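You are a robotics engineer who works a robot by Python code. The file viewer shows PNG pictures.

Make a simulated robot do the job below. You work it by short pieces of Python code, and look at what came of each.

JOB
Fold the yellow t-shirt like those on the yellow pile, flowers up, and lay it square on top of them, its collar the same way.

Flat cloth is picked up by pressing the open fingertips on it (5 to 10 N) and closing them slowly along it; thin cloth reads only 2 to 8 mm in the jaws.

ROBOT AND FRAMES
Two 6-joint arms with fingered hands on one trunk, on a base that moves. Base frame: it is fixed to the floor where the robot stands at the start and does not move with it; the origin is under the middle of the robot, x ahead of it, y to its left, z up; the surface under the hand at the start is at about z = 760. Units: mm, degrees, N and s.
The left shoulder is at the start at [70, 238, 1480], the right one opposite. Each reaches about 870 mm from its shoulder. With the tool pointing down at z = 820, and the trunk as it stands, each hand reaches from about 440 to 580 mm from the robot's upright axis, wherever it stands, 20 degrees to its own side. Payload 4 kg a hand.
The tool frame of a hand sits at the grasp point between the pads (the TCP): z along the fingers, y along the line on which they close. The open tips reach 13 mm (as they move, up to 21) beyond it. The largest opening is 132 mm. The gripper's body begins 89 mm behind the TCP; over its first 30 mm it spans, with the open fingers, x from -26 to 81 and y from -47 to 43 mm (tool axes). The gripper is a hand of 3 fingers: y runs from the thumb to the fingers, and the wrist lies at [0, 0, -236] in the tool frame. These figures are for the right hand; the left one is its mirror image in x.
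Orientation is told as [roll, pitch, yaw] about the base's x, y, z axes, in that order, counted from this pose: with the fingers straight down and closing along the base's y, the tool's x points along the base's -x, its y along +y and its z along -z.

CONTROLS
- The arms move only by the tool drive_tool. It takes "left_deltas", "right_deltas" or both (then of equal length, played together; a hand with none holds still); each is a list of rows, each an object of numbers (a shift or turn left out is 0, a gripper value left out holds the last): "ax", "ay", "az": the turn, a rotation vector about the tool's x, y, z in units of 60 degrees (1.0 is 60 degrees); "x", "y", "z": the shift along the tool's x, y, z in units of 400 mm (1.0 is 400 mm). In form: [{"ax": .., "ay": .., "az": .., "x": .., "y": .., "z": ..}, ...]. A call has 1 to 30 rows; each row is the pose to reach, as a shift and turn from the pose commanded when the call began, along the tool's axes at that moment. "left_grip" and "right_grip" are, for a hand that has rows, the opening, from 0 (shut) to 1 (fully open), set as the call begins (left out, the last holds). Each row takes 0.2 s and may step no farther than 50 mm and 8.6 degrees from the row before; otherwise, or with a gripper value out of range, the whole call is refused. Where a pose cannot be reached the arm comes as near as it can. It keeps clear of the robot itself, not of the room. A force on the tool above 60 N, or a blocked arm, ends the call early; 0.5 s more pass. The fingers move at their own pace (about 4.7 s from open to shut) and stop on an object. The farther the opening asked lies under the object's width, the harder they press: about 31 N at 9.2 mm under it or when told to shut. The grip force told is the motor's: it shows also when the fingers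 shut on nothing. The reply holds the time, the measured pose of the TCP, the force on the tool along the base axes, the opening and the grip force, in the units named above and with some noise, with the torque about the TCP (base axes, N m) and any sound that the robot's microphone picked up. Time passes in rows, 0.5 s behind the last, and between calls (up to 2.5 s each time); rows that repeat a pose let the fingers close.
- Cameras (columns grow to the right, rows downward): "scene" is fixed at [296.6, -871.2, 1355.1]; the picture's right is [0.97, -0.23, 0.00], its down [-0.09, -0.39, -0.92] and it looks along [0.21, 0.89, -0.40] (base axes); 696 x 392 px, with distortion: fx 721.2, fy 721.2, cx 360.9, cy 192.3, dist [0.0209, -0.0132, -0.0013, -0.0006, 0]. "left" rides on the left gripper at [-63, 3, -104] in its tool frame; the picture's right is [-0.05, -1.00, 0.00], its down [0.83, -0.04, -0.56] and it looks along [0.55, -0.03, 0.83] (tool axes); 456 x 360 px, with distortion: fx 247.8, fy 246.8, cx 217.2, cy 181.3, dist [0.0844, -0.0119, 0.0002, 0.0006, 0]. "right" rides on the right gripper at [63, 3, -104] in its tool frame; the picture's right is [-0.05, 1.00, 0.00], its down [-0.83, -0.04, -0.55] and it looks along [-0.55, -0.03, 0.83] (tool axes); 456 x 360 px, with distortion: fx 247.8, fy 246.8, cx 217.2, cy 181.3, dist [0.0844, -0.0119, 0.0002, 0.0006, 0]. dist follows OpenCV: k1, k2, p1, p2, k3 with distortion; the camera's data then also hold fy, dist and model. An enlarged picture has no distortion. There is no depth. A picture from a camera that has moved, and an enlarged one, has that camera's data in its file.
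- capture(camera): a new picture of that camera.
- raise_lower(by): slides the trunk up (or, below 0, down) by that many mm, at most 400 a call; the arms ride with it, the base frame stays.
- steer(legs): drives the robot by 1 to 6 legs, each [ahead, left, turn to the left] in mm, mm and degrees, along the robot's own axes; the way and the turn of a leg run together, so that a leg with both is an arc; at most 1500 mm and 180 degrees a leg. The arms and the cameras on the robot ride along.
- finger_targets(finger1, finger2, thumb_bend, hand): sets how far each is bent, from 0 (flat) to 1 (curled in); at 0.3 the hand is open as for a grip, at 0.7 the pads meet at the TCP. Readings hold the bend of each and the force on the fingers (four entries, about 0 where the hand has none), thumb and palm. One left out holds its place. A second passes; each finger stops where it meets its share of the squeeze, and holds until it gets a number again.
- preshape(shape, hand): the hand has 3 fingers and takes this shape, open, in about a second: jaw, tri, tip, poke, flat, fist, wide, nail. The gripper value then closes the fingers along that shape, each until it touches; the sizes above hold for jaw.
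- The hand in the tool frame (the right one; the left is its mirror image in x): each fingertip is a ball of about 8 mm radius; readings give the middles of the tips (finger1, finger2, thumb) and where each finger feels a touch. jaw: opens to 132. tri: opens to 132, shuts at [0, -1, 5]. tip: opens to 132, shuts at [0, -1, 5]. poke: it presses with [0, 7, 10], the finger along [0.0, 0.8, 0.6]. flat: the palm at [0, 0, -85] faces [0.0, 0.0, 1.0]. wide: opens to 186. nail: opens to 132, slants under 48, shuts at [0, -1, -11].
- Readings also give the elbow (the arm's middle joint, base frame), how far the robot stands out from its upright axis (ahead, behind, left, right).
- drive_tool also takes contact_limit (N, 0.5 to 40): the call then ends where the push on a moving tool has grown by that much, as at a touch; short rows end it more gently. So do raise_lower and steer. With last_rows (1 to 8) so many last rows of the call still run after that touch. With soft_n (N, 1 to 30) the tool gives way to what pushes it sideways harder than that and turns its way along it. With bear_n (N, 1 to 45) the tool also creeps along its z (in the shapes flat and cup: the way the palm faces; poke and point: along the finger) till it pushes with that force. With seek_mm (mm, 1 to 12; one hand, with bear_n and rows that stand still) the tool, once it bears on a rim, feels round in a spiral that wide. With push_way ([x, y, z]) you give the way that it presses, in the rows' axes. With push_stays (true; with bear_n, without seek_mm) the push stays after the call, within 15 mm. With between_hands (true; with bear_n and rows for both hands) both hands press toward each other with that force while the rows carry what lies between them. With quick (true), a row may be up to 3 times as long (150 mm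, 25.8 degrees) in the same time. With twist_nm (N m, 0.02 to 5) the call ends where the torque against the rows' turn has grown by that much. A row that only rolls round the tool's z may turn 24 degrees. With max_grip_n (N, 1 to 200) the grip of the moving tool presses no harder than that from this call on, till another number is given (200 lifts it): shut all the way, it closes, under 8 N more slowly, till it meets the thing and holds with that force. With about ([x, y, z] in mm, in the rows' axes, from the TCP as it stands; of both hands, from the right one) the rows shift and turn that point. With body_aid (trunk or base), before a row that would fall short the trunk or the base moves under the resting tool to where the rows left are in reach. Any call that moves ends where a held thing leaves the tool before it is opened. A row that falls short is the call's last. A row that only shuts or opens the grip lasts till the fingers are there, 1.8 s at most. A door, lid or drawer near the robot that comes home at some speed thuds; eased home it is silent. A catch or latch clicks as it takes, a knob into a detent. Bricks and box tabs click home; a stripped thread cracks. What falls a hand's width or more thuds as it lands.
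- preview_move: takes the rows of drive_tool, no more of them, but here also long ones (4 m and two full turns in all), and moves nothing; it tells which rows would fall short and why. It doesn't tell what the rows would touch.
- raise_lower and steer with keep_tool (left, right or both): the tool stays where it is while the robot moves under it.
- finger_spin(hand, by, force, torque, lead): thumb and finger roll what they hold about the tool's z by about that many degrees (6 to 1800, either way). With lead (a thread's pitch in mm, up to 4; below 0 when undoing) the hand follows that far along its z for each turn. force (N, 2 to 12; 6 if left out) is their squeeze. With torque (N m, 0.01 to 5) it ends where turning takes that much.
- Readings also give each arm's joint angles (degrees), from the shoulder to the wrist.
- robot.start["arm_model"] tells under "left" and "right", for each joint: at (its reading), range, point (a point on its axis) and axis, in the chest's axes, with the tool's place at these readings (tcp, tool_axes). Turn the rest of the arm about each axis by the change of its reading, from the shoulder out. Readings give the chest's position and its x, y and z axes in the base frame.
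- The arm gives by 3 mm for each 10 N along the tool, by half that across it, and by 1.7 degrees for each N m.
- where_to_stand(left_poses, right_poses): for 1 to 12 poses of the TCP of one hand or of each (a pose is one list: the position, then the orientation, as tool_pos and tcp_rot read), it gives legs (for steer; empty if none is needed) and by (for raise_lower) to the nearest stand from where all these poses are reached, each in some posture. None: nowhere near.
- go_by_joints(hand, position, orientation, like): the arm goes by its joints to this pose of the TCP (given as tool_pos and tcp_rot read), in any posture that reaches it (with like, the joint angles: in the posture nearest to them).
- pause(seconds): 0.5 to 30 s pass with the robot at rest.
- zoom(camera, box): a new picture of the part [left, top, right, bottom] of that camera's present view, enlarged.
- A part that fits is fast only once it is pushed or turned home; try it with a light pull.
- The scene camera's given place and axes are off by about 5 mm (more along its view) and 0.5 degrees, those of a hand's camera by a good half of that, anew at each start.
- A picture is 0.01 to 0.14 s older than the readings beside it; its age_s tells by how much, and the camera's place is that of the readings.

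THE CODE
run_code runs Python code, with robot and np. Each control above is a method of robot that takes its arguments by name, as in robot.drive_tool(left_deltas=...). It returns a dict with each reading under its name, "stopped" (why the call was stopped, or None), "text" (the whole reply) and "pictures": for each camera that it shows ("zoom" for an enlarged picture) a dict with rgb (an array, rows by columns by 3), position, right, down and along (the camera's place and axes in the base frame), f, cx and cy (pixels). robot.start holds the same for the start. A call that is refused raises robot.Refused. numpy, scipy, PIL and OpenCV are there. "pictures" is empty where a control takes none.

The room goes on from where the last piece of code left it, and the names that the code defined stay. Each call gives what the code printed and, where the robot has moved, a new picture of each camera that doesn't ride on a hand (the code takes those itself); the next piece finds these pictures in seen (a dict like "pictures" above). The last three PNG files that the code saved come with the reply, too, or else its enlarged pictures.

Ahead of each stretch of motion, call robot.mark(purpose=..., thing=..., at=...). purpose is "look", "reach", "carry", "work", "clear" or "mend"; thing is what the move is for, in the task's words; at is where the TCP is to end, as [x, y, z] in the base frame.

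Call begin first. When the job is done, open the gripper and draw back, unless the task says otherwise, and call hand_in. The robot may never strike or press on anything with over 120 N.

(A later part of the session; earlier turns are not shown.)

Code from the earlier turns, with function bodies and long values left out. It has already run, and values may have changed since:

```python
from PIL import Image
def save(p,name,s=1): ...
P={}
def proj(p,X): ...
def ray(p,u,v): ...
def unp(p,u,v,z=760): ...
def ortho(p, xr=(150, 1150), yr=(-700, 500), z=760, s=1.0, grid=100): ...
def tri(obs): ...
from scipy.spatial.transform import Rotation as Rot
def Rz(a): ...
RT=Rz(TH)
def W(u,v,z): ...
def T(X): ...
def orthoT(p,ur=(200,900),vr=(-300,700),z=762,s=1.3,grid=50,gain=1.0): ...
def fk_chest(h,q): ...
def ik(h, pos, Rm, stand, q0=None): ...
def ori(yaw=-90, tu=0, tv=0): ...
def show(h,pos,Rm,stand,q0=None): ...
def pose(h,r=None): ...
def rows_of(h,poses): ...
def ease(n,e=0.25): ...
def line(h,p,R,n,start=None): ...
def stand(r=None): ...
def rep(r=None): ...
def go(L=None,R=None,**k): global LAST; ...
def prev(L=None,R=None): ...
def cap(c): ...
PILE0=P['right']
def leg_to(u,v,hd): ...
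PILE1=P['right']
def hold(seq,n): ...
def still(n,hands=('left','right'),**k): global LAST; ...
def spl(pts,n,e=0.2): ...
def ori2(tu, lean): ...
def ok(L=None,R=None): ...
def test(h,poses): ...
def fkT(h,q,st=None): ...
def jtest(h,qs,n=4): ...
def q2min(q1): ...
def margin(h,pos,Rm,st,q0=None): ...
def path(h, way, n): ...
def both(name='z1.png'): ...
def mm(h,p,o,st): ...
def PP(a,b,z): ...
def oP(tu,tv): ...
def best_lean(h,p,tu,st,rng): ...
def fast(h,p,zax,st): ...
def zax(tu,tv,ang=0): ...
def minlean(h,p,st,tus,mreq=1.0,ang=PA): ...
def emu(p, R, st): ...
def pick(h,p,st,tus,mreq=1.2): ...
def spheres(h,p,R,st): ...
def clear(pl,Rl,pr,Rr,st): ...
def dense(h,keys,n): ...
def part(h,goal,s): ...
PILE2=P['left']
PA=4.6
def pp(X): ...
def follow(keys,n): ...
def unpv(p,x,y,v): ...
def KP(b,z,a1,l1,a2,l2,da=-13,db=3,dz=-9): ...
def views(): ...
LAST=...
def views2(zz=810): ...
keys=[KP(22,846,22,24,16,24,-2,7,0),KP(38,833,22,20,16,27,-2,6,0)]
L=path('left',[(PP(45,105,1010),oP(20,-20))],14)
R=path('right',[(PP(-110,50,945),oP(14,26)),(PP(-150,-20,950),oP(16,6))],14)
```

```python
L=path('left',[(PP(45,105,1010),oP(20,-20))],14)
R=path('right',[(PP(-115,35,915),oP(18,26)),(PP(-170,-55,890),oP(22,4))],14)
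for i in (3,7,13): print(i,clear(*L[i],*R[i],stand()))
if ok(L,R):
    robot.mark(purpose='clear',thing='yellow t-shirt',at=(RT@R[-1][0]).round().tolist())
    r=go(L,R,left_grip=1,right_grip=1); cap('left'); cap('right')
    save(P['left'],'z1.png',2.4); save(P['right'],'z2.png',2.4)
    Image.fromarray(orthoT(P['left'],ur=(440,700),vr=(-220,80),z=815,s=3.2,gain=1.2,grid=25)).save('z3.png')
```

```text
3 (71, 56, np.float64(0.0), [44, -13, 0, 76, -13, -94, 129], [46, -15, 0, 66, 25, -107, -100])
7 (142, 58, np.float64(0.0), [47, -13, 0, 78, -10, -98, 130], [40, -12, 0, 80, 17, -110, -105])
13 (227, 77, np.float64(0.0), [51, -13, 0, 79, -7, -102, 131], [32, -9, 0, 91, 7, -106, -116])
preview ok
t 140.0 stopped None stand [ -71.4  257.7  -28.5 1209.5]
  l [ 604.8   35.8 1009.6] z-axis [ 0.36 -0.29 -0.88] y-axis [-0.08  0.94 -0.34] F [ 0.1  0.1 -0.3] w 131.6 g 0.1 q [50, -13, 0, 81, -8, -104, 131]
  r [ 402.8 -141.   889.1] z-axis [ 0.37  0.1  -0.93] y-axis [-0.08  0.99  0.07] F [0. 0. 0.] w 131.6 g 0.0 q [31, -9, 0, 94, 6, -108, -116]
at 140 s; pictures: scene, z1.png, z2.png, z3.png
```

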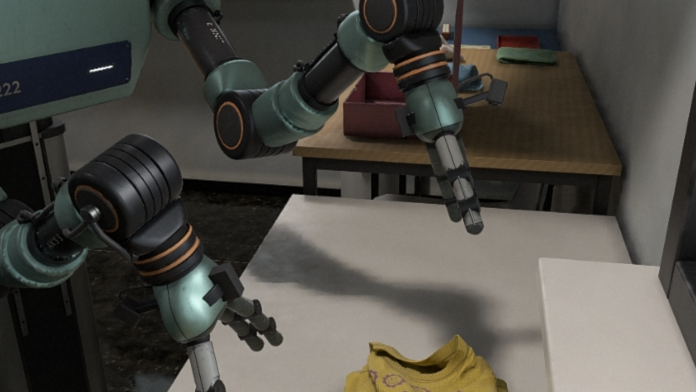

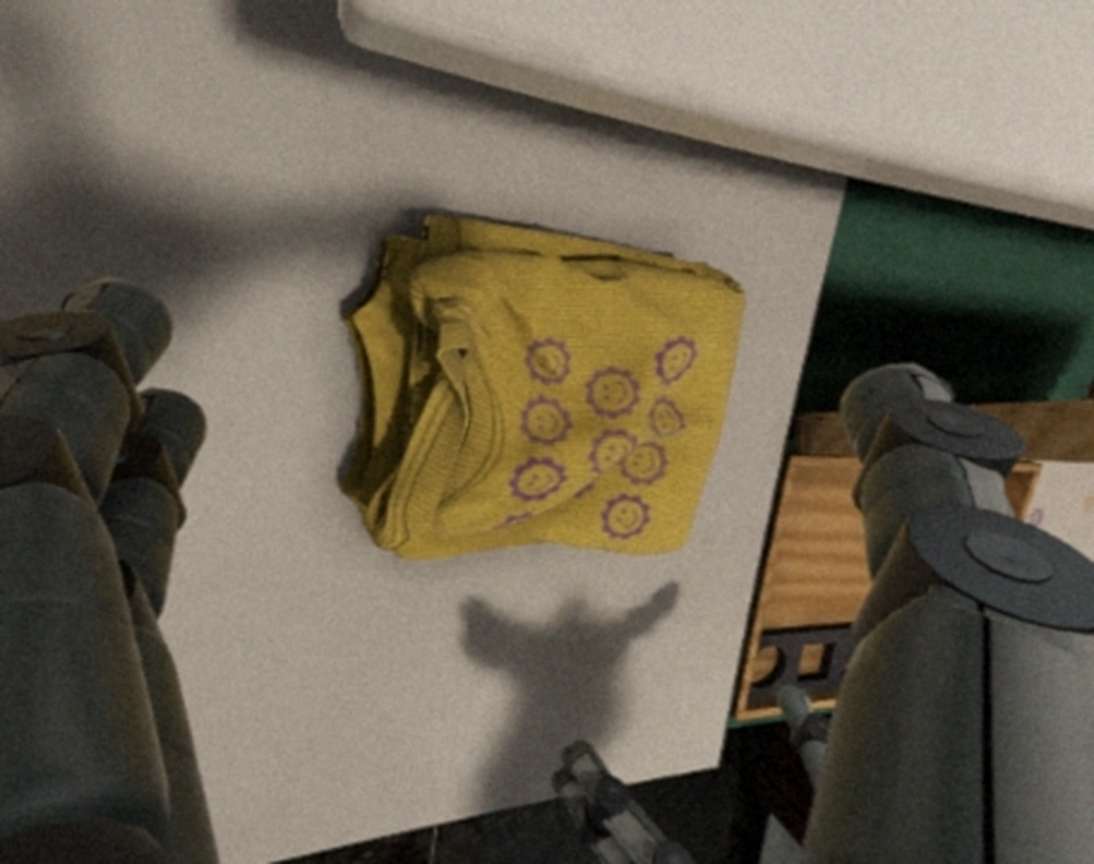

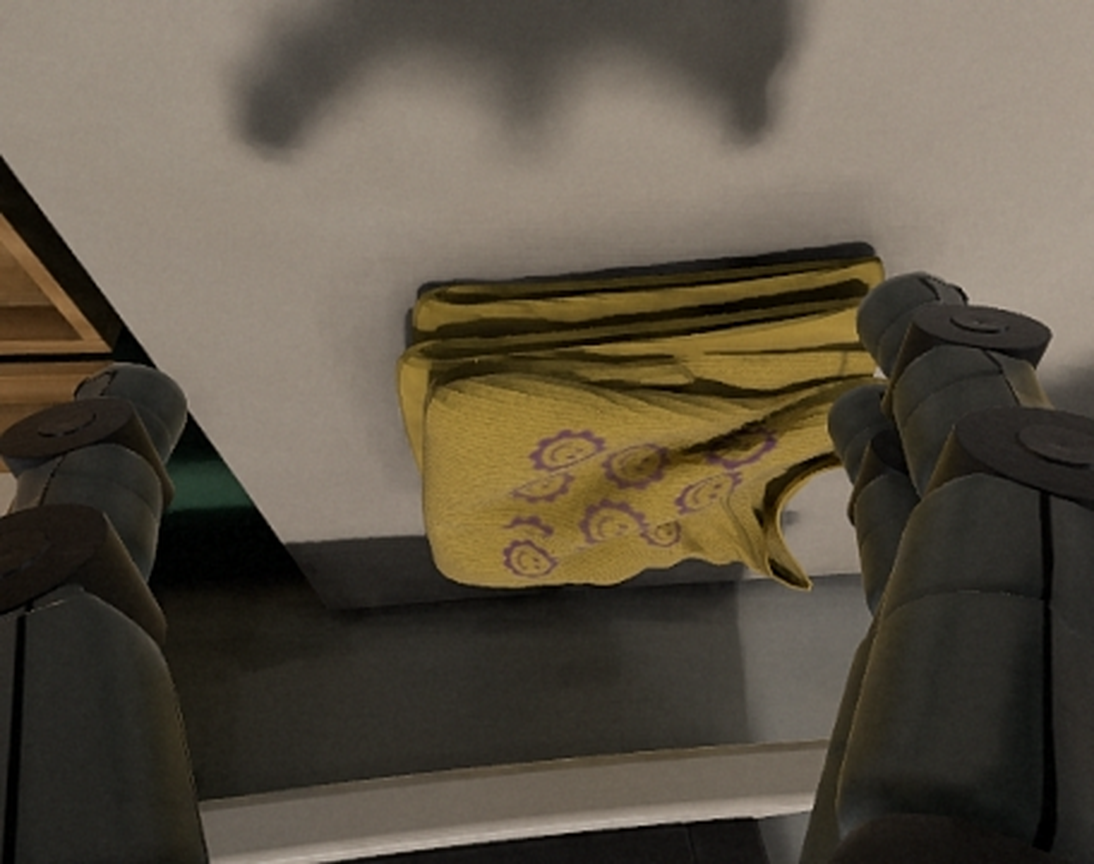

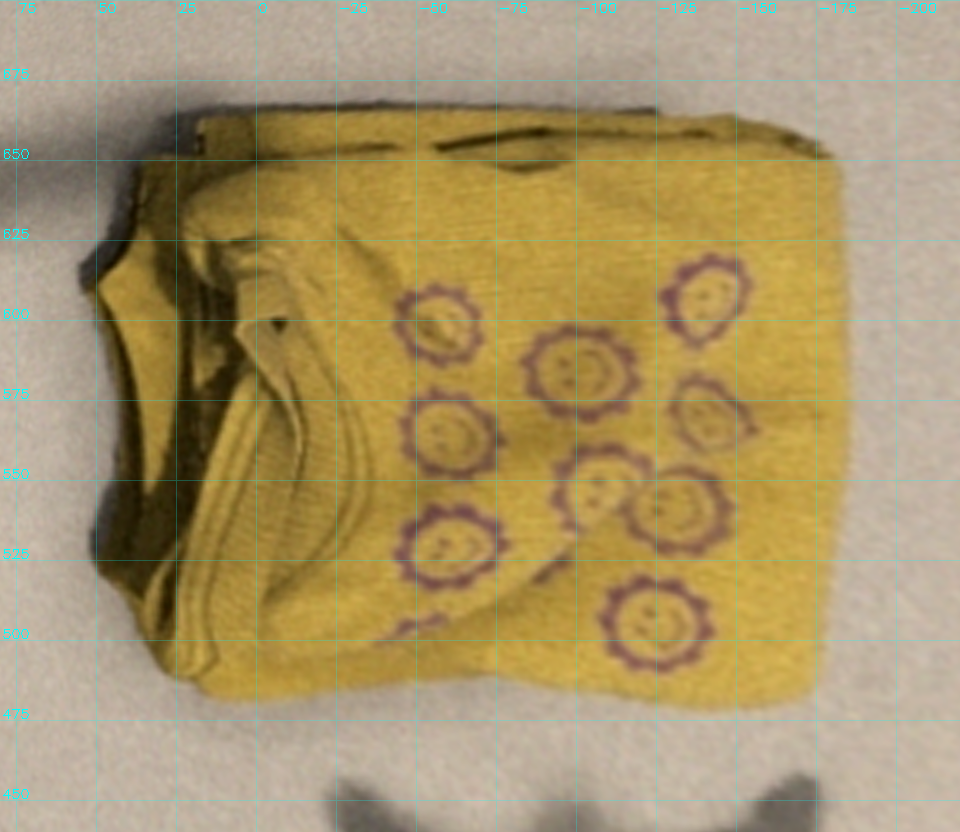

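```python
FL=P['left'];FR=P['right'];FS=cap('scene')
z=robot.zoom(camera='left',box=[130,80,325,245]); ZL=z['pictures']['zoom']; save(ZL,'z1.png',2.6)
z=robot.zoom(camera='right',box=[155,90,385,260]); ZR=z['pictures']['zoom']; save(ZR,'z2.png',2.6)
z=robot.zoom(camera='scene',box=[335,315,525,392]); ZS=z['pictures']['zoom']; save(ZS,'z3.png',2)
def t2(n,*obs):
    X,e=tri(list(obs)); X=T(X); print(n,X.round(),'pile',pp(X).round(),np.round(e,1).tolist())
k=2.4
t2('far tip',(FR,810/k,588/k),(FS,456.5,334.5))
for n,a,b in [('f1 near',(538,480),(740,447)),('f1 mid',(545,420),(708,492)),('f1 far',(548,361),(663,532)),('f2 mid',(613,452),(636,464)),('f2 far',(612,392),(613,522)),('f3 near',(626,516),(568,451)),('f3 far',(676,360),(529,558))]:
    t2(n,(FL,a[0]/k,a[1]/k),(FR,b[0]/k,b[1]/k))
```

```text
far tip [602.  17. 865.] pile [ 41.  86. 865.] [[0.9, 0.7], [-0.0, 1.0]]
f1 near [527. -45. 829.] pile [-39.  30. 829.] [[-7.2, 3.7], [-9.4, 5.2]]
f1 mid [564. -46. 830.] pile [ -3.  26. 830.] [[-5.7, 2.4], [-6.0, 3.6]]
f1 far [600. -52. 829.] pile [ 33.  18. 829.] [[0.7, -0.2], [0.6, -0.4]]
f2 mid [545. -88. 827.] pile [-25. -14. 827.] [[-8.8, 3.1], [-9.2, 7.0]]
f2 far [584. -87. 832.] pile [ 14. -16. 832.] [[-3.2, 0.9], [-2.8, 2.2]]
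f3 near [ 511. -114.  831.] pile [-61. -37. 831.] [[-0.4, 0.1], [-0.5, 0.4]]
f3 far [ 607. -126.  836.] pile [ 34. -57. 836.] [[-0.1, 0.0], [-0.1, 0.1]]
at 140 s; pictures: z1.png, z2.png, z3.png
```

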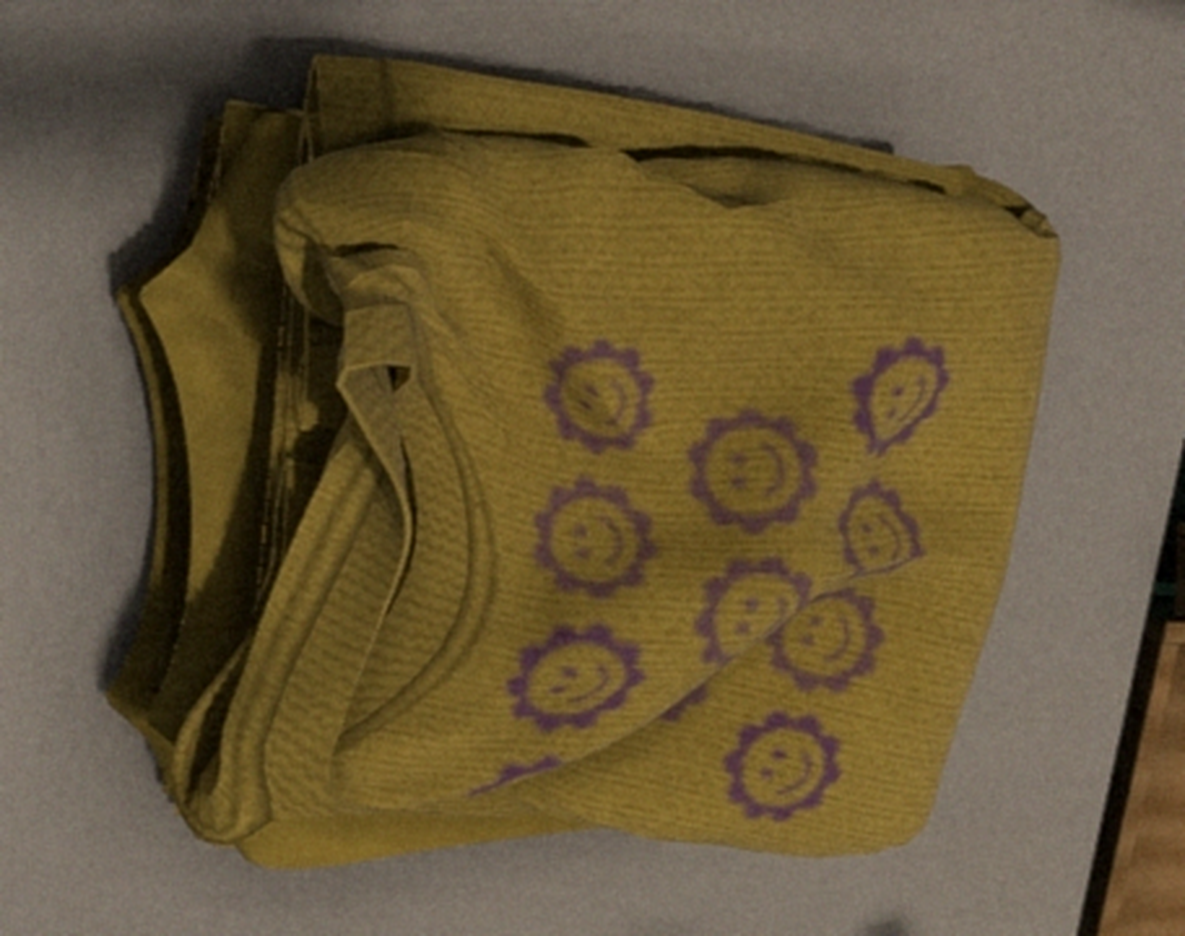

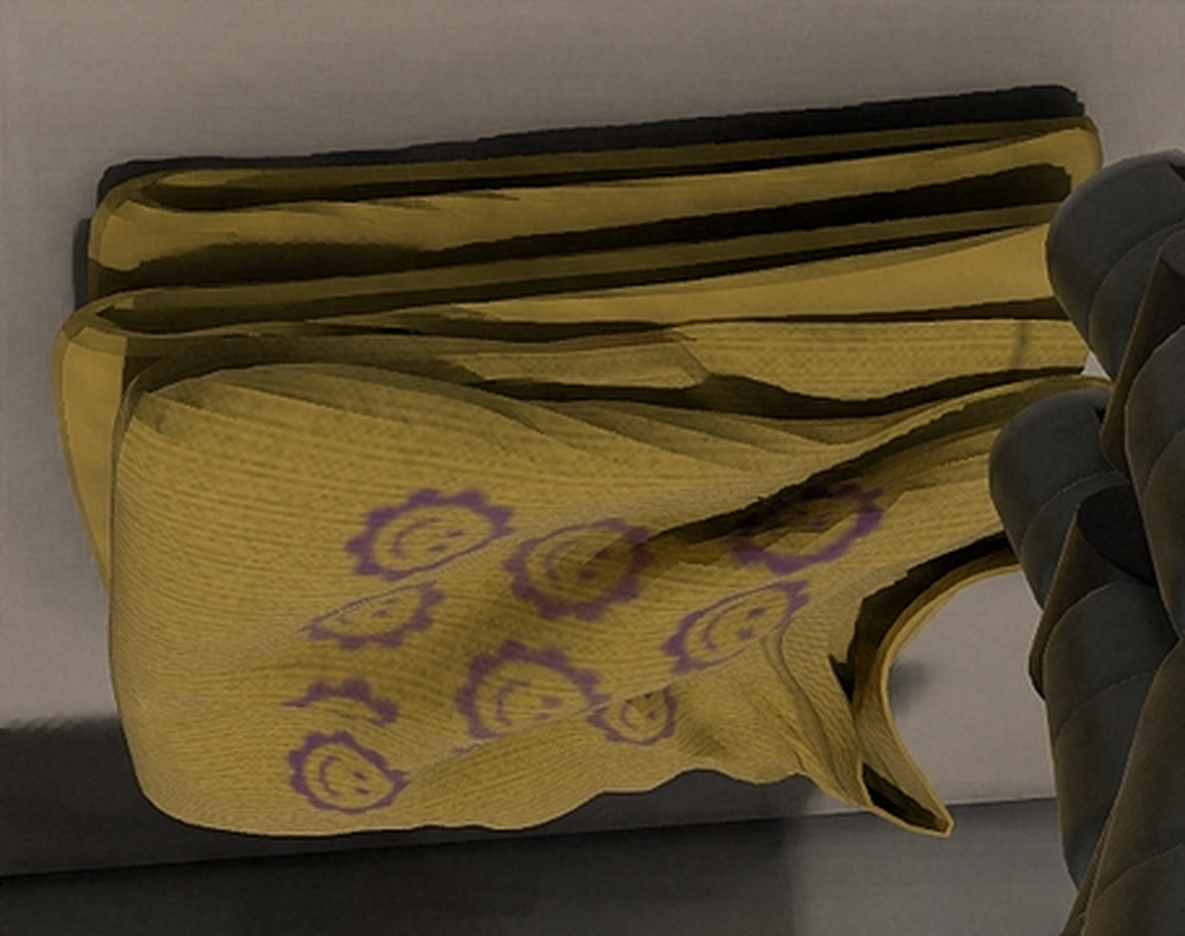

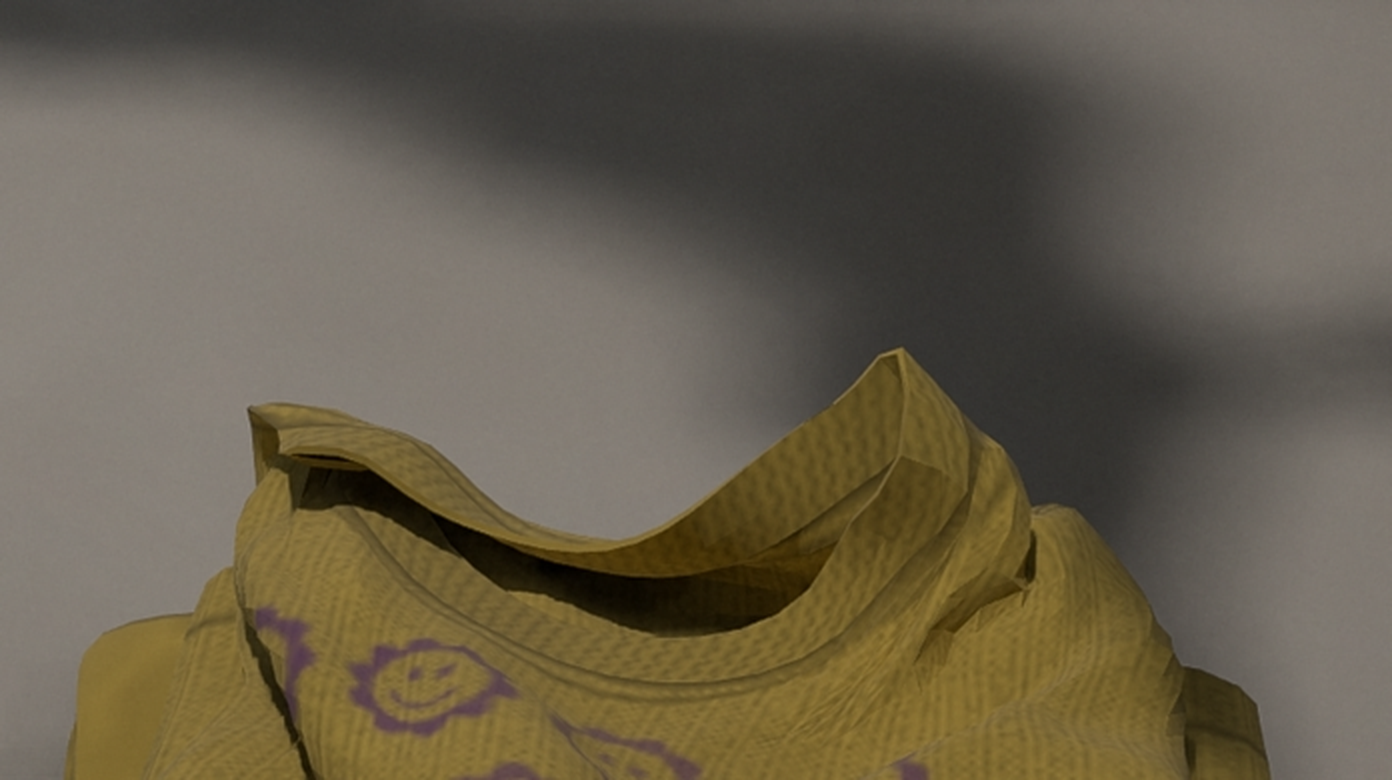

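```python
def paddle(dirn=PA,pitch=0,roll=0):
    Rp=np.array([[0,0,1],[-1,0,0],[0,-1,0]],float)  # columns x=-v, y=-z, z=+u
    return Rz(dirn)@Rot.from_euler('y',pitch,degrees=True).as_matrix()@Rot.from_euler('x',roll,degrees=True).as_matrix()@Rp
print(paddle(0).round(2),np.linalg.det(paddle()))
for st in [(-40,295,-14,1209.5),(-40,330,-18,1209.5),(-70,290,-12,1209.5)]:
    print(st)
    for b,z in ((-85,865),(-85,920),(-30,865),(20,865),(100,862),(100,900)):
        q,e,pts=ik('right',PP(62,b,z),paddle(PA+3),st,[30,0,0,60,-70,-30,-100])
        print('  ',b,z,round(e,1),q.round().astype(int).tolist(),'m2 %.1f'%(q[1]-q2min(q[0])),'elbow',pts[3].round())
```

```text
[[ 0.  0.  1.]
 [-1.  0.  0.]
 [ 0. -1.  0.]] 0.9999999999999999
(-40, 295, -14, 1209.5)
   -85 865 0.0 [28, 13, 0, 51, -62, 31, -110] m2 23.8 elbow [122. -63. 949.]
   -85 920 0.0 [26, 14, 0, 64, -79, 28, -88] m2 24.9 elbow [108. -68. 944.]
   -30 865 0.0 [22, 8, 0, 61, -70, 26, -104] m2 17.6 elbow [104. -30. 928.]
   20 865 0.0 [18, 2, 0, 67, -79, 23, -100] m2 11.5 elbow [ 92.   3. 916.]
   100 862 0.0 [14, -7, 0, 73, -89, 20, -99] m2 1.1 elbow [ 80.  62. 908.]
   100 900 0.0 [13, -8, 0, 81, -109, 21, -79] m2 0.3 elbow [ 78.  67. 908.]
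(-40, 330, -18, 1209.5)
   -85 865 0.0 [39, 11, 0, 33, -59, 39, -118] m2 25.5 elbow [145. -44. 986.]
   -85 920 0.0 [34, 12, 0, 52, -75, 33, -96] m2 25.0 elbow [122. -44. 968.]
   -30 865 0.0 [30, 7, 0, 50, -67, 31, -110] m2 18.1 elbow [117. -10. 950.]
   20 865 0.0 [25, 2, 0, 59, -75, 27, -105] m2 12.2 elbow [102.  23. 932.]
   100 862 0.0 [18, -7, 0, 67, -86, 23, -102] m2 2.1 elbow [ 86.  80. 918.]
   100 900 0.0 [17, -8, 0, 75, -103, 24, -84] m2 1.2 elbow [ 83.  85. 916.]
(-70, 290, -12, 1209.5)
   -85 865 0.0 [33, 13, 0, 43, -57, 32, -116] m2 25.4 elbow [125. -67. 965.]
   -85 920 0.0 [30, 14, 0, 58, -75, 27, -93] m2 25.8 elbow [108. -72. 956.]
   -30 865 0.0 [27, 8, 0, 54, -65, 26, -110] m2 18.9 elbow [105. -36. 940.]
   20 865 0.0 [23, 3, 0, 61, -73, 22, -106] m2 13.0 elbow [ 92.  -5. 927.]
   100 862 0.0 [18, -6, 0, 67, -82, 18, -105] m2 2.8 elbow [ 80.  50. 917.]
   100 900 0.0 [17, -7, 0, 75, -105, 18, -81] m2 2.0 elbow [ 76.  54. 915.]
at 140 s; pictures: none, as the robot has not moved
```

```python
# rim corner by the hinge, table side; lid top corner, table side
t2('rim hinge near',(PILE0,288/2,430/2),(PILE1,436/2,528/2))
t2('rim hinge far',(PILE0,243/2,585/2),(PILE1,441/2,657/2))
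t2('lid top near',(PILE0,320/2,435/2),(PILE1,465/2,526/2))
t2('lid top far',(PILE0,330/2,683/2),(PILE1,527/2,719/2))
save(PILE1,'z1.png',2); save(PILE2,'z2.png',2)
for zz in (700,760,800,850):
    print(zz,[T(unp(PILE2,a/1.75,b/1.75,zz)).round().tolist() for a,b in ((662,440),(686,238))],[T(unp(PILE1,a/2,b/2,zz)).round().tolist() for a,b in ((243,535),(436,528),(302,657))])
```

```text
rim hinge near [ 530. -312.  755.] pile [ -58. -236.  755.] [[0.8, 0.2], [-0.7, 0.1]]
rim hinge far [ 527. -562.  785.] pile [ -81. -485.  785.] [[-0.3, -0.1], [0.3, 0.0]]
lid top near [ 565. -302.  761.] pile [ -21. -229.  761.] [[1.4, 0.3], [-1.2, 0.1]]
lid top far [ 641. -504.  894.] pile [  38. -437.  894.] [[-2.7, -5.9], [4.1, 5.0]]
700 [[244.0, -409.0, 700.0], [536.0, -384.0, 700.0]] [[250.0, -380.0, 700.0], [528.0, -382.0, 700.0], [269.0, -720.0, 700.0]]
760 [[283.0, -332.0, 760.0], [536.0, -310.0, 760.0]] [[290.0, -303.0, 760.0], [532.0, -305.0, 760.0], [307.0, -599.0, 760.0]]
800 [[308.0, -281.0, 800.0], [535.0, -261.0, 800.0]] [[316.0, -251.0, 800.0], [535.0, -253.0, 800.0], [332.0, -518.0, 800.0]]
850 [[340.0, -217.0, 850.0], [535.0, -200.0, 850.0]] [[350.0, -187.0, 850.0], [538.0, -189.0, 850.0], [363.0, -418.0, 850.0]]
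at 140 s; pictures: z1.png, z2.png
```

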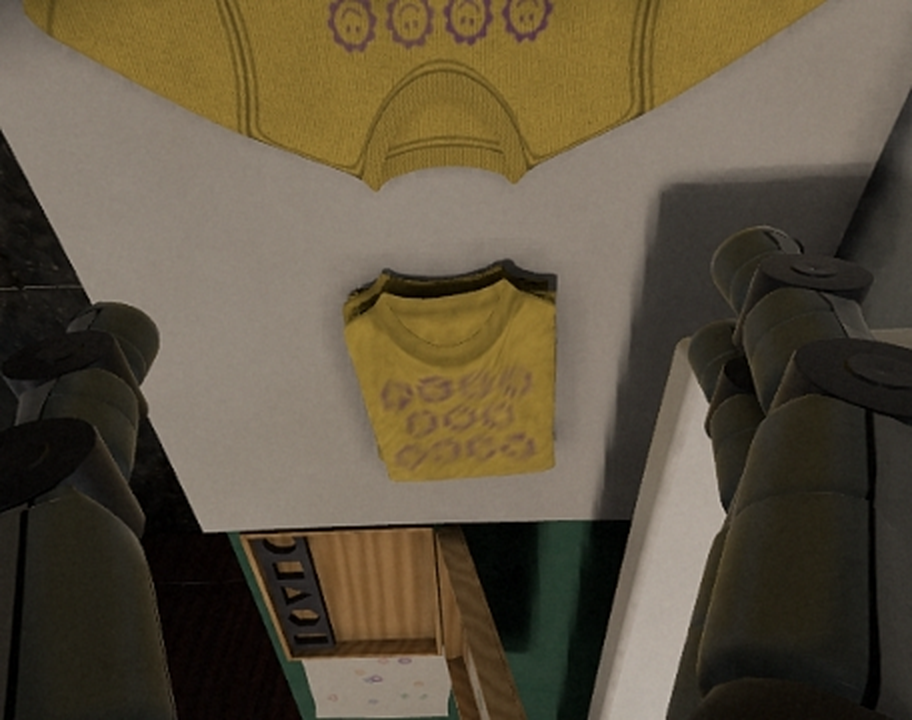

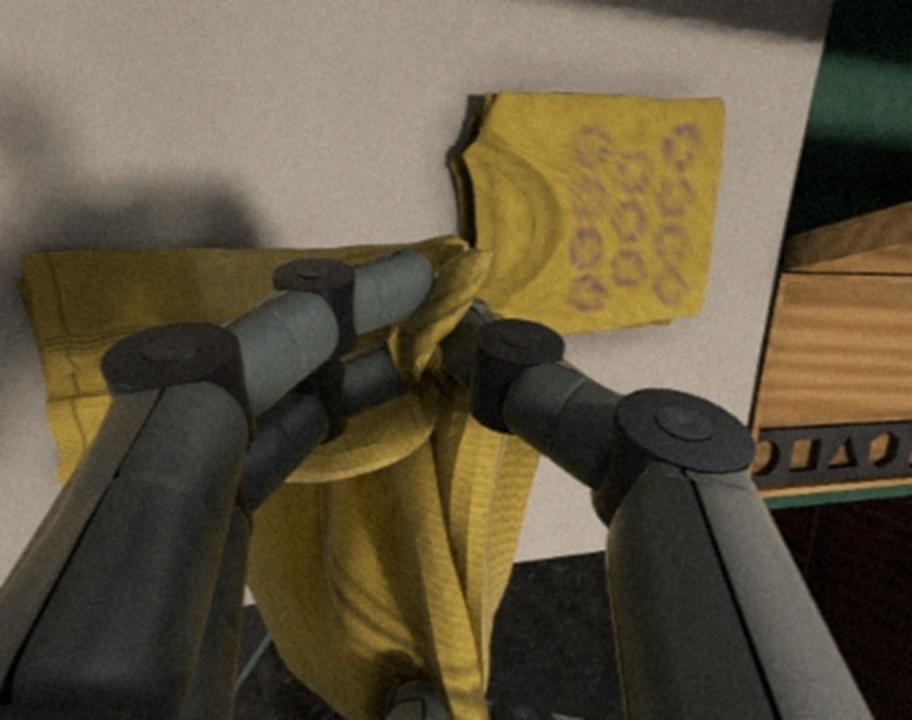

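```python
E=(-55,305,-14,1209.5)
q0,e0,_=ik('right',*pose('right'),E,LAST['right_joint angles']); print(q0.round(),e0)
G=(PP(45,-85,945),paddle(PA+3))
q1,e1,_=ik('right',*G,E,[30,0,0,60,-70,30,-100]); print(q1.round(),e1,G[0])
box=np.array([[x,y,z] for x in (-28,28) for y in (-46,50) for z in (22,-85)]+[[90,3,-115],[-50,0,-130]],float)
for s in np.linspace(0,1,9):
    p,R_,pts=fkT('right',q0+(q1-q0)*s,E); X=p+box@R_.T; i=X[:,2].argmin()
    print(round(s,2),p.round(),'lowest',X[i].round(),'u max %.0f v min %.0f'%(X[:,0].max(),X[:,1].min()))
```

```text
[  21.   28.    0.  105.   40. -102.  -97.] 4.631653680826949e-13
[ 26.  16.   0.  68. -85.  28. -80.] 4.277265182171228e-13 [ 620.1719581  -153.11725307  945.        ]
0.0 [ 403. -141.  889.] lowest [ 389. -186.  855.] u max 441 v min -196
0.12 [ 456. -212.  895.] lowest [ 451. -165.  856.] u max 498 v min -262
0.25 [ 491. -278.  920.] lowest [ 500. -242.  871.] u max 540 v min -329
0.38 [ 515. -324.  958.] lowest [ 534. -303.  903.] u max 567 v min -378
0.5 [ 536. -340.  999.] lowest [ 561. -333.  943.] u max 588 v min -395
0.62 [ 561. -323. 1029.] lowest [ 432. -316.  960.] u max 610 v min -377
0.75 [ 588. -279. 1034.] lowest [ 520. -254.  961.] u max 632 v min -327
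0.88 [ 612. -218. 1006.] lowest [ 535. -226.  938.] u max 645 v min -291
1.0 [ 620. -153.  945.] lowest [ 646. -178.  895.] u max 646 v min -258
at 140 s; pictures: none, as the robot has not moved
```

```python
def wayR(s,p0,p1):
    yaw=-270*s; tilt=22+68*np.clip((s-0.25)/0.75,0,1)**1.2; lean=4*(1-min(1,2*s))
    R_=Rz(PA+3*s)@ori(yaw,tilt,lean)
    t=np.clip((s-0.2)/0.8,0,1); t=t*t*(3-2*t)
    p=p0+(p1-p0)*t; p[2]=p0[2]+(p1[2]-p0[2])*min(1,1.5*s)
    return p,R_
p0=pose('right')[0]; G=(PP(45,-85,935),paddle(PA+3)); q=q0
print(np.abs(wayR(1,p0,G[0])[1]-G[1]).max())
for s in np.linspace(0,1,13):
    p,R_=wayR(s,p0,G[0]); q,e,pts=ik('right',p,R_,E,q); X=p+box@R_.T; i=X[:,2].argmin()
    print(round(s,2),p.round(),'err %.1f'%e,q.round().astype(int).tolist(),'lowest',X[i].round(),'u max %.0f v min %.0f'%(X[:,0].max(),X[:,1].min()))
```

```text
2.494608809541586e-16
0.0 [ 403. -141.  889.] err 0.0 [20, 28, 0, 105, 39, -102, -97] lowest [ 389. -186.  855.] u max 441 v min -196
0.08 [ 403. -141.  895.] err 0.0 [21, 28, 0, 105, 39, -103, -74] lowest [ 373. -173.  856.] u max 450 v min -201
0.17 [ 403. -141.  901.] err 0.0 [21, 28, 0, 106, 38, -104, -52] lowest [ 364. -155.  860.] u max 461 v min -200
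0.25 [ 405. -141.  906.] err 0.0 [22, 27, 0, 106, 37, -105, -30] lowest [ 363. -135.  866.] u max 467 v min -194
0.33 [ 419. -142.  912.] err 0.0 [21, 28, 0, 107, 38, -100, -7] lowest [ 391. -172.  871.] u max 476 v min -200
0.42 [ 442. -143.  918.] err 0.0 [21, 28, 0, 106, 39, -92, 14] lowest [ 410. -154.  870.] u max 501 v min -199
0.5 [ 472. -145.  924.] err 0.0 [21, 27, 0, 104, 38, -84, 34] lowest [ 445. -135.  873.] u max 529 v min -204
0.58 [ 505. -147.  929.] err 0.0 [21, 25, 0, 100, 39, -74, 54] lowest [ 488. -117.  882.] u max 555 v min -211
0.67 [ 538. -149.  935.] err 0.0 [22, 23, 0, 95, 41, -64, 72] lowest [ 535. -103.  899.] u max 578 v min -208
0.75 [ 570. -150.  935.] err 0.0 [23, 21, 0, 88, 45, -53, 87] lowest [ 574. -186.  885.] u max 605 v min -216
0.83 [ 596. -152.  935.] err 0.0 [24, 19, 0, 81, 54, -41, 99] lowest [ 602. -167.  876.] u max 631 v min -228
0.92 [ 614. -153.  935.] err 0.0 [26, 17, 0, 73, 71, -32, 102] lowest [ 625. -144.  875.] u max 644 v min -250
1.0 [ 620. -153.  935.] err 0.0 [26, 16, 0, 66, 98, -28, 96] lowest [ 638. -122.  885.] u max 646 v min -258
at 140 s; pictures: none, as the robot has not moved
```

```python
robot.mark(purpose='reach',thing='yellow t-shirt',at=(RT@PP(58,-80,880)).round().tolist())
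LAST=robot.steer(legs=[leg_to(*E[:3])],keep_tool='right'); rep()
LAST=robot.preshape(shape='flat',hand='right'); rep(); print(LAST['right_fingertips'],LAST['right_bend'])
p0=pose('right')[0]; G=(PP(50,-80,930),paddle(PA+3))
S=np.linspace(0,1,601); W_=[wayR(s,p0,G[0]) for s in S]
ang=np.r_[0,np.cumsum([np.degrees(Rot.from_matrix(W_[i][1].T@W_[i+1][1]).magnitude()) for i in range(600)])]
print(ang[-1])
n=int(np.ceil(ang[-1]/8.1))+1
tg=np.r_[4,np.linspace(4,ang[-1]-4,n-1)[1:],ang[-1]]
ROWS=[wayR(float(np.interp(a,ang,S)),p0,G[0]) for a in tg]; print(len(ROWS))
half=len(ROWS)//2
print(test('right',ROWS[1::2]+[ROWS[-1]]))
```

```text
t 142.9 stopped None stand [ -51.2  303.7  -14.2 1209.5]
  l [ 654.3  256.7 1010.5] z-axis [ 0.43 -0.19 -0.88] y-axis [-0.31  0.89 -0.34] F [ 0.1  0.  -0.3] w 131.6 g 0.1 q [50, -13, 0, 81, -8, -104, 131]
  r [ 402.8 -141.8  889.4] z-axis [ 0.37  0.09 -0.93] y-axis [-0.08  0.99  0.07] F [-0.1 -0.2  0. ] w 131.6 g 0.1 q [20, 28, 0, 107, 40, -103, -96]
t 143.8 stopped None stand [ -51.2  303.7  -14.2 1209.5]
  l [ 654.3  256.7 1010.2] z-axis [ 0.43 -0.19 -0.88] y-axis [-0.31  0.89 -0.34] F [-0.1 -0.  -0.3] w 131.6 g 0.1 q [50, -13, 0, 81, -8, -104, 131]
  r [ 403.  -141.7  889.3] z-axis [ 0.37  0.09 -0.93] y-axis [-0.08  0.99  0.07] F [-0.2 -0.1 -0.1] w 0.0 g 0.1 q [20, 28, 0, 107, 40, -103, -96]
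[[12.3, 22.1, 16.0], [-12.3, 21.6, 16.4], [0.3, 20.0, 3.3]] [0.57, 0.56, 0.18]
277.80412533001675
36
right hand would fall short: row 12, 13, 14, 15, 16, 17, 18, 19 (row 12: joint 6 at its end (1 is at the shoulder); short by 8.0 m
at 144 s; pictures: scene
```

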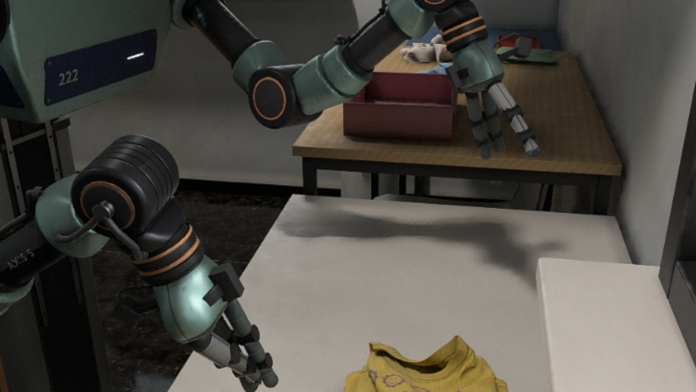

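```python
def wayR(s,p0,p1):
    yaw=-270*s; tilt=22+59*np.clip((s-0.25)/0.75,0,1)**1.2; lean=4*(1-min(1,2*s))
    R_=Rz(PA+2*s)@ori(yaw,tilt,lean)
    t=np.clip((s-0.2)/0.8,0,1); t=t*t*(3-2*t)
    p=p0+(p1-p0)*t; p[2]=p0[2]+(p1[2]-p0[2])*min(1,1.5*s)
    return p,R_
PAD=paddle(PA+2,9); G=(PP(42,-72,905),PAD)
print(np.abs(wayR(1,p0,G[0])[1]-PAD).max())
W_=[wayR(s,p0,G[0]) for s in S]
ang=np.r_[0,np.cumsum([np.degrees(Rot.from_matrix(W_[i][1].T@W_[i+1][1]).magnitude()) for i in range(600)])]
n=int(np.ceil(ang[-1]/7.9))
ROWS=[wayR(float(np.interp(a,ang,S)),p0,G[0]) for a in np.linspace(0,ang[-1],n+1)[1:]]
box2=np.array([[x,y,z] for x in (-22,22) for y,z in ((30,22),(12,10),(50,-85),(-46,-85))]+[[90,3,-115],[-50,0,-130]],float)
print([ (int((p+box2@R_.T)[:,2].min()),int((p+box2@R_.T)[:,0].max())) for p,R_ in ROWS[::3]+ROWS[-1:]])
half=len(ROWS)//2
if ok(None,ROWS[:half]):
    r=go(None,ROWS[:half])
    if ok(None,ROWS[half:]):
        r=go(None,ROWS[half:]); both()
```

```text
2.255140518769849e-16
[(865, 432), (872, 441), (879, 445), (887, 452), (890, 470), (888, 502), (883, 532), (876, 561), (868, 586), (863, 607), (862, 624), (868, 634), (868, 635)]
preview ok
t 147.7 stopped None stand [ -51.2  303.7  -14.2 1209.5]
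  l [ 654.5  257.  1010.1] z-axis [ 0.43 -0.19 -0.88] y-axis [-0.31  0.89 -0.34] F [-0.1  0.2 -0.4] w 131.6 g 0.1 q [50, -13, 0, 81, -8, -104, 131]
  r [ 469.7 -140.8  900.7] z-axis [ 0.61  0.06 -0.79] y-axis [ 0.63 -0.64  0.43] F [-0.4  0.1  0.1] w 0.0 g 0.0 q [19, 25, 0, 104, 35, -85, 34]
preview ok
t 151.9 stopped None stand [ -51.2  303.7  -14.2 1209.5]
  l [ 654.4  257.  1010.2] z-axis [ 0.43 -0.19 -0.88] y-axis [-0.31  0.89 -0.34] F [-0.3 -0.1 -0.4] w 131.6 g 0.0 q [50, -13, 0, 81, -8, -104, 131]
  r [ 616.1 -140.9  905.3] z-axis [ 0.98  0.11 -0.16] y-axis [-0.16 -0.02 -0.99] F [ 0.4 -0.  -0.1] w 0.0 g 0.1 q [23, 15, 0, 73, 71, -30, 121]
at 152 s; pictures: scene, z1.png
```

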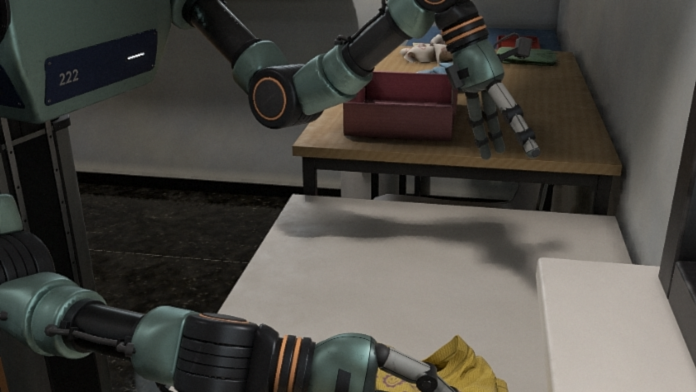

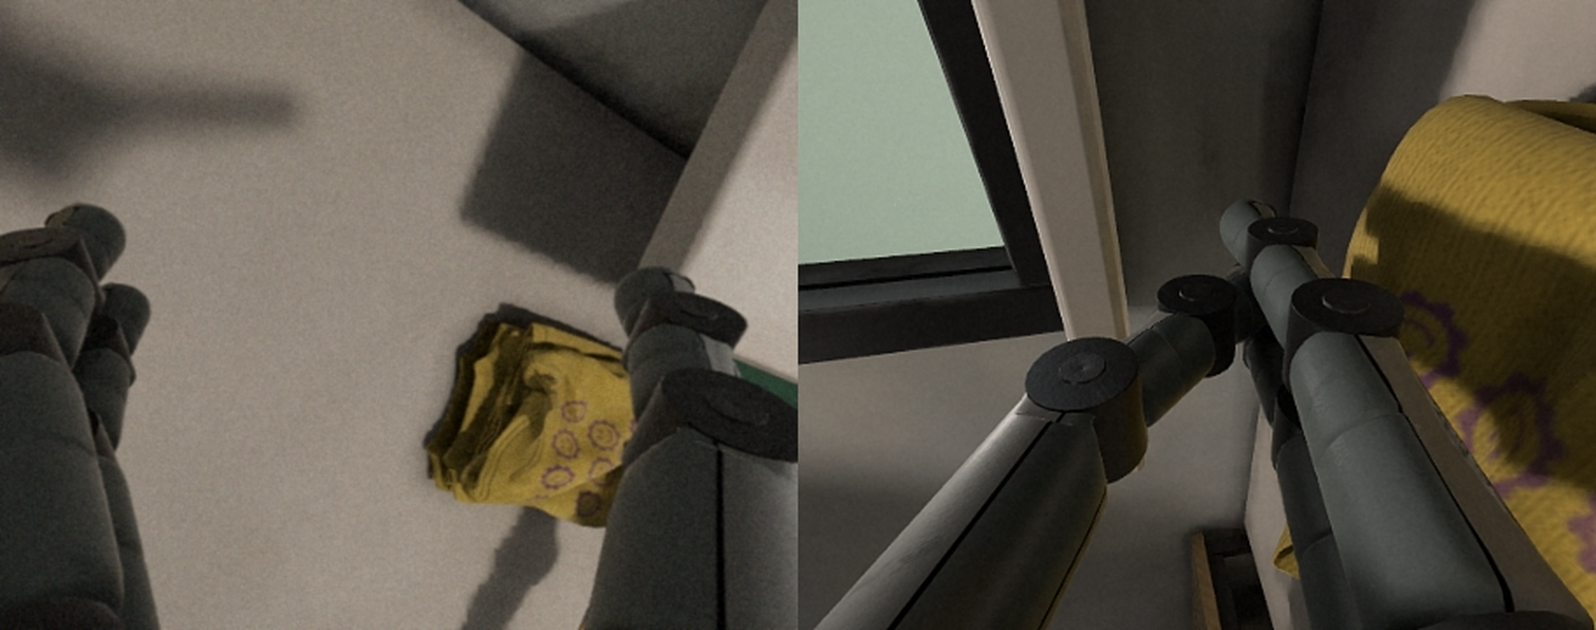

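```python
print(pose('right')); print(pose('left'))
ps=cap('scene'); save(ps,'s.png',2)
both()
```

```text
(array([ 616.09899101, -140.85074825,  905.3       ]), array([[ 0.11667003, -0.15667582,  0.98073482],
       [-0.9931646 , -0.0218756 ,  0.11465399],
       [ 0.00349065, -0.98740779, -0.1581571 ]]))
(array([ 654.36980802,  256.97775069, 1010.2       ]), array([[-0.84966152, -0.31116989,  0.42573302],
       [-0.41992888,  0.88758735, -0.18933685],
       [-0.31895931, -0.33964982, -0.88481804]]))
at 152 s; pictures: s.png, z1.png
```

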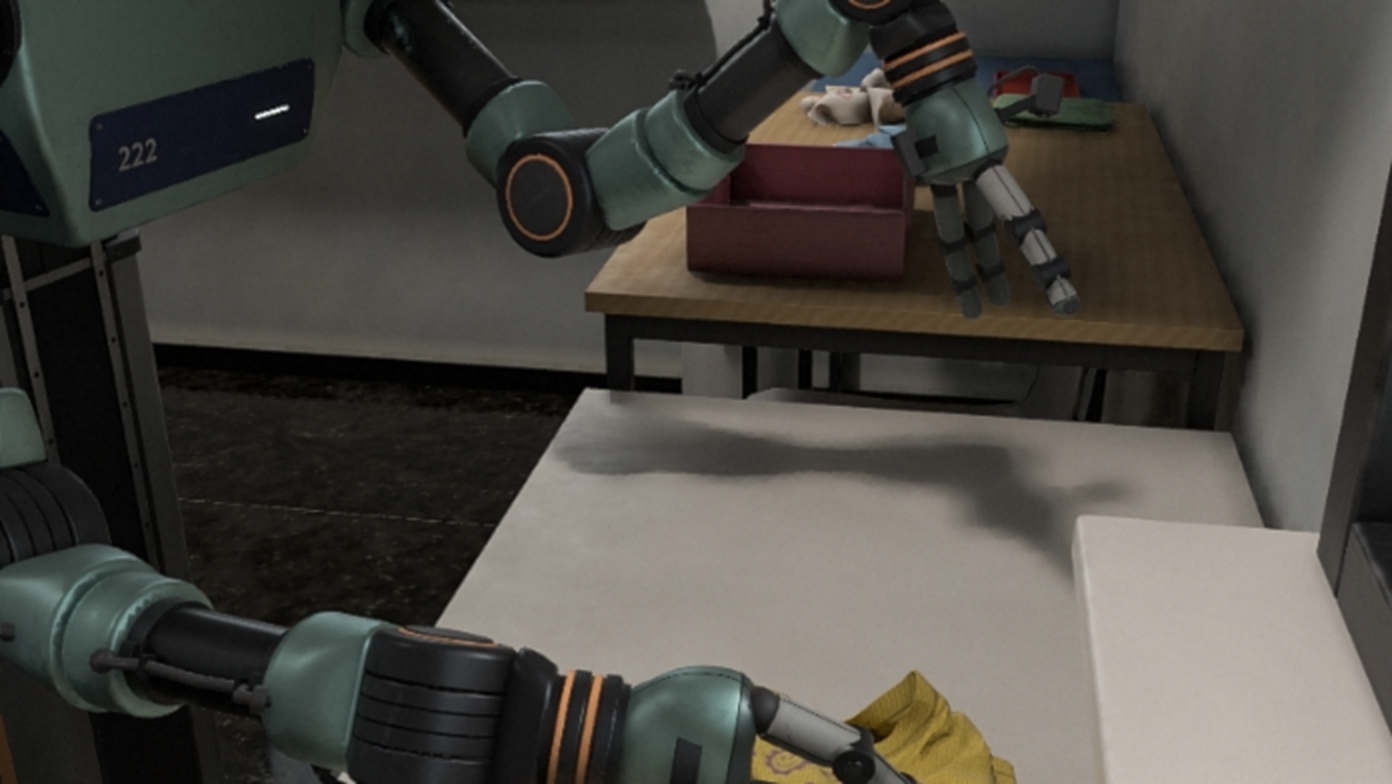

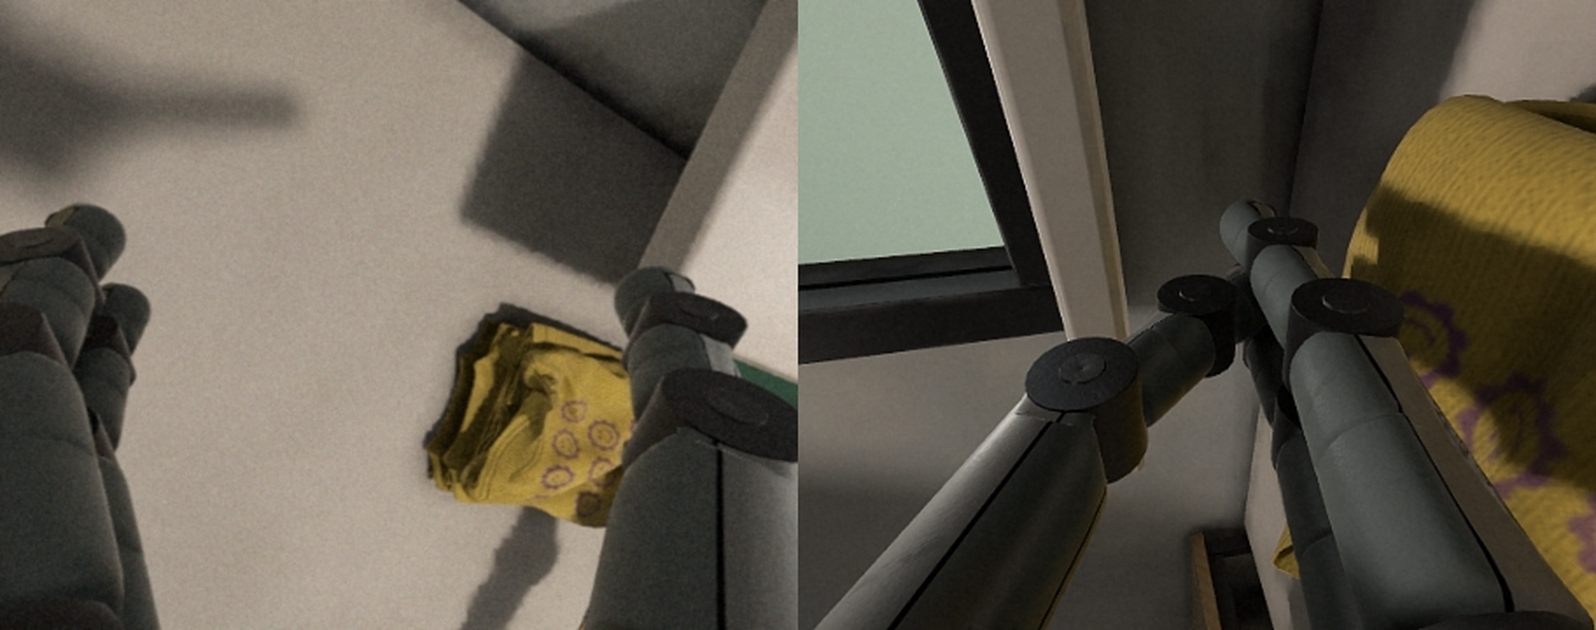

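```python
z=robot.zoom(camera='left',box=[235,160,385,310]); save(z['pictures']['zoom'],'z2.png',2); ZL0=z['pictures']['zoom']
z=robot.zoom(camera='scene',box=[330,280,560,392]); save(z['pictures']['zoom'],'z3.png',2)
print(ZL0['rgb'].shape)
print(LAST['text'])
```

```text
(360, 456, 3)
t: 151.9
left_tool_pos: [702.9, -13.0, 1010.2]
left_tcp_rot: [-21.0, -18.6, 3.8]
left_contact_force: [-0.3, 0.0, -0.4]
left_moment: [-0.04, -0.05, 0.04]
left_gripper_width: 131.6
left_finger_force: 0.0
left_shape: jaw
left_bend: [0.3, 0.3, 0.3]
left_finger forces: [0.0, 0.0, 0.0, 0.0, 0.0, 0.0]
left_fingertips: [[-12.0, 74.7, 4.7], [11.8, 73.5, 5.4], [-0.4, -74.8, 4.4]]
left_joint angles: [50.3, -12.9, 0.0, 81.2, -7.6, -103.9, 131.2]
left_elbow: [430.0, 235.0, 1033.0]
right_tool_pos: [515.3, -365.9, 905.3]
right_tcp_rot: [-80.9, 0.2, 74.2]
right_contact_force: [0.4, -0.2, -0.1]
right_moment: [-0.02, -0.01, 0.02]
right_gripper_width: 0.0
right_finger_force: 0.1
right_shape: flat
right_bend: [0.57, 0.56, 0.33]
right_finger forces: [0.0, 0.0, 0.0, 0.1, 0.0, 0.0]
right_fingertips: [[12.3, 23.0, 16.1], [-11.8, 23.4, 15.9], [-0.3, 23.2, -2.2]]
right_joint angles: [23.2, 14.6, 0.0, 73.1, 71.4, -29.5, 121.3]
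right_elbow: [54.0, -88.0, 937.0]
right joints allow a turn about the tool's z of: [50.0, -290.0]
trunk travel left (down, up): [-655.0, 285.0]
robot x, y, heading: [68.9, 300.2, -36.7]
stands out: [780.0, 270.0, 300.0, 410.0]
chest position: [69.7, 295.8, 1209.5]
chest axes: [[0.8029, -0.5961, -0.0032], [0.5961, 0.8029, 0.0006], [0.0022, -0.0024, 1.0]]
at 152 s; pictures: z2.png, z3.png
```

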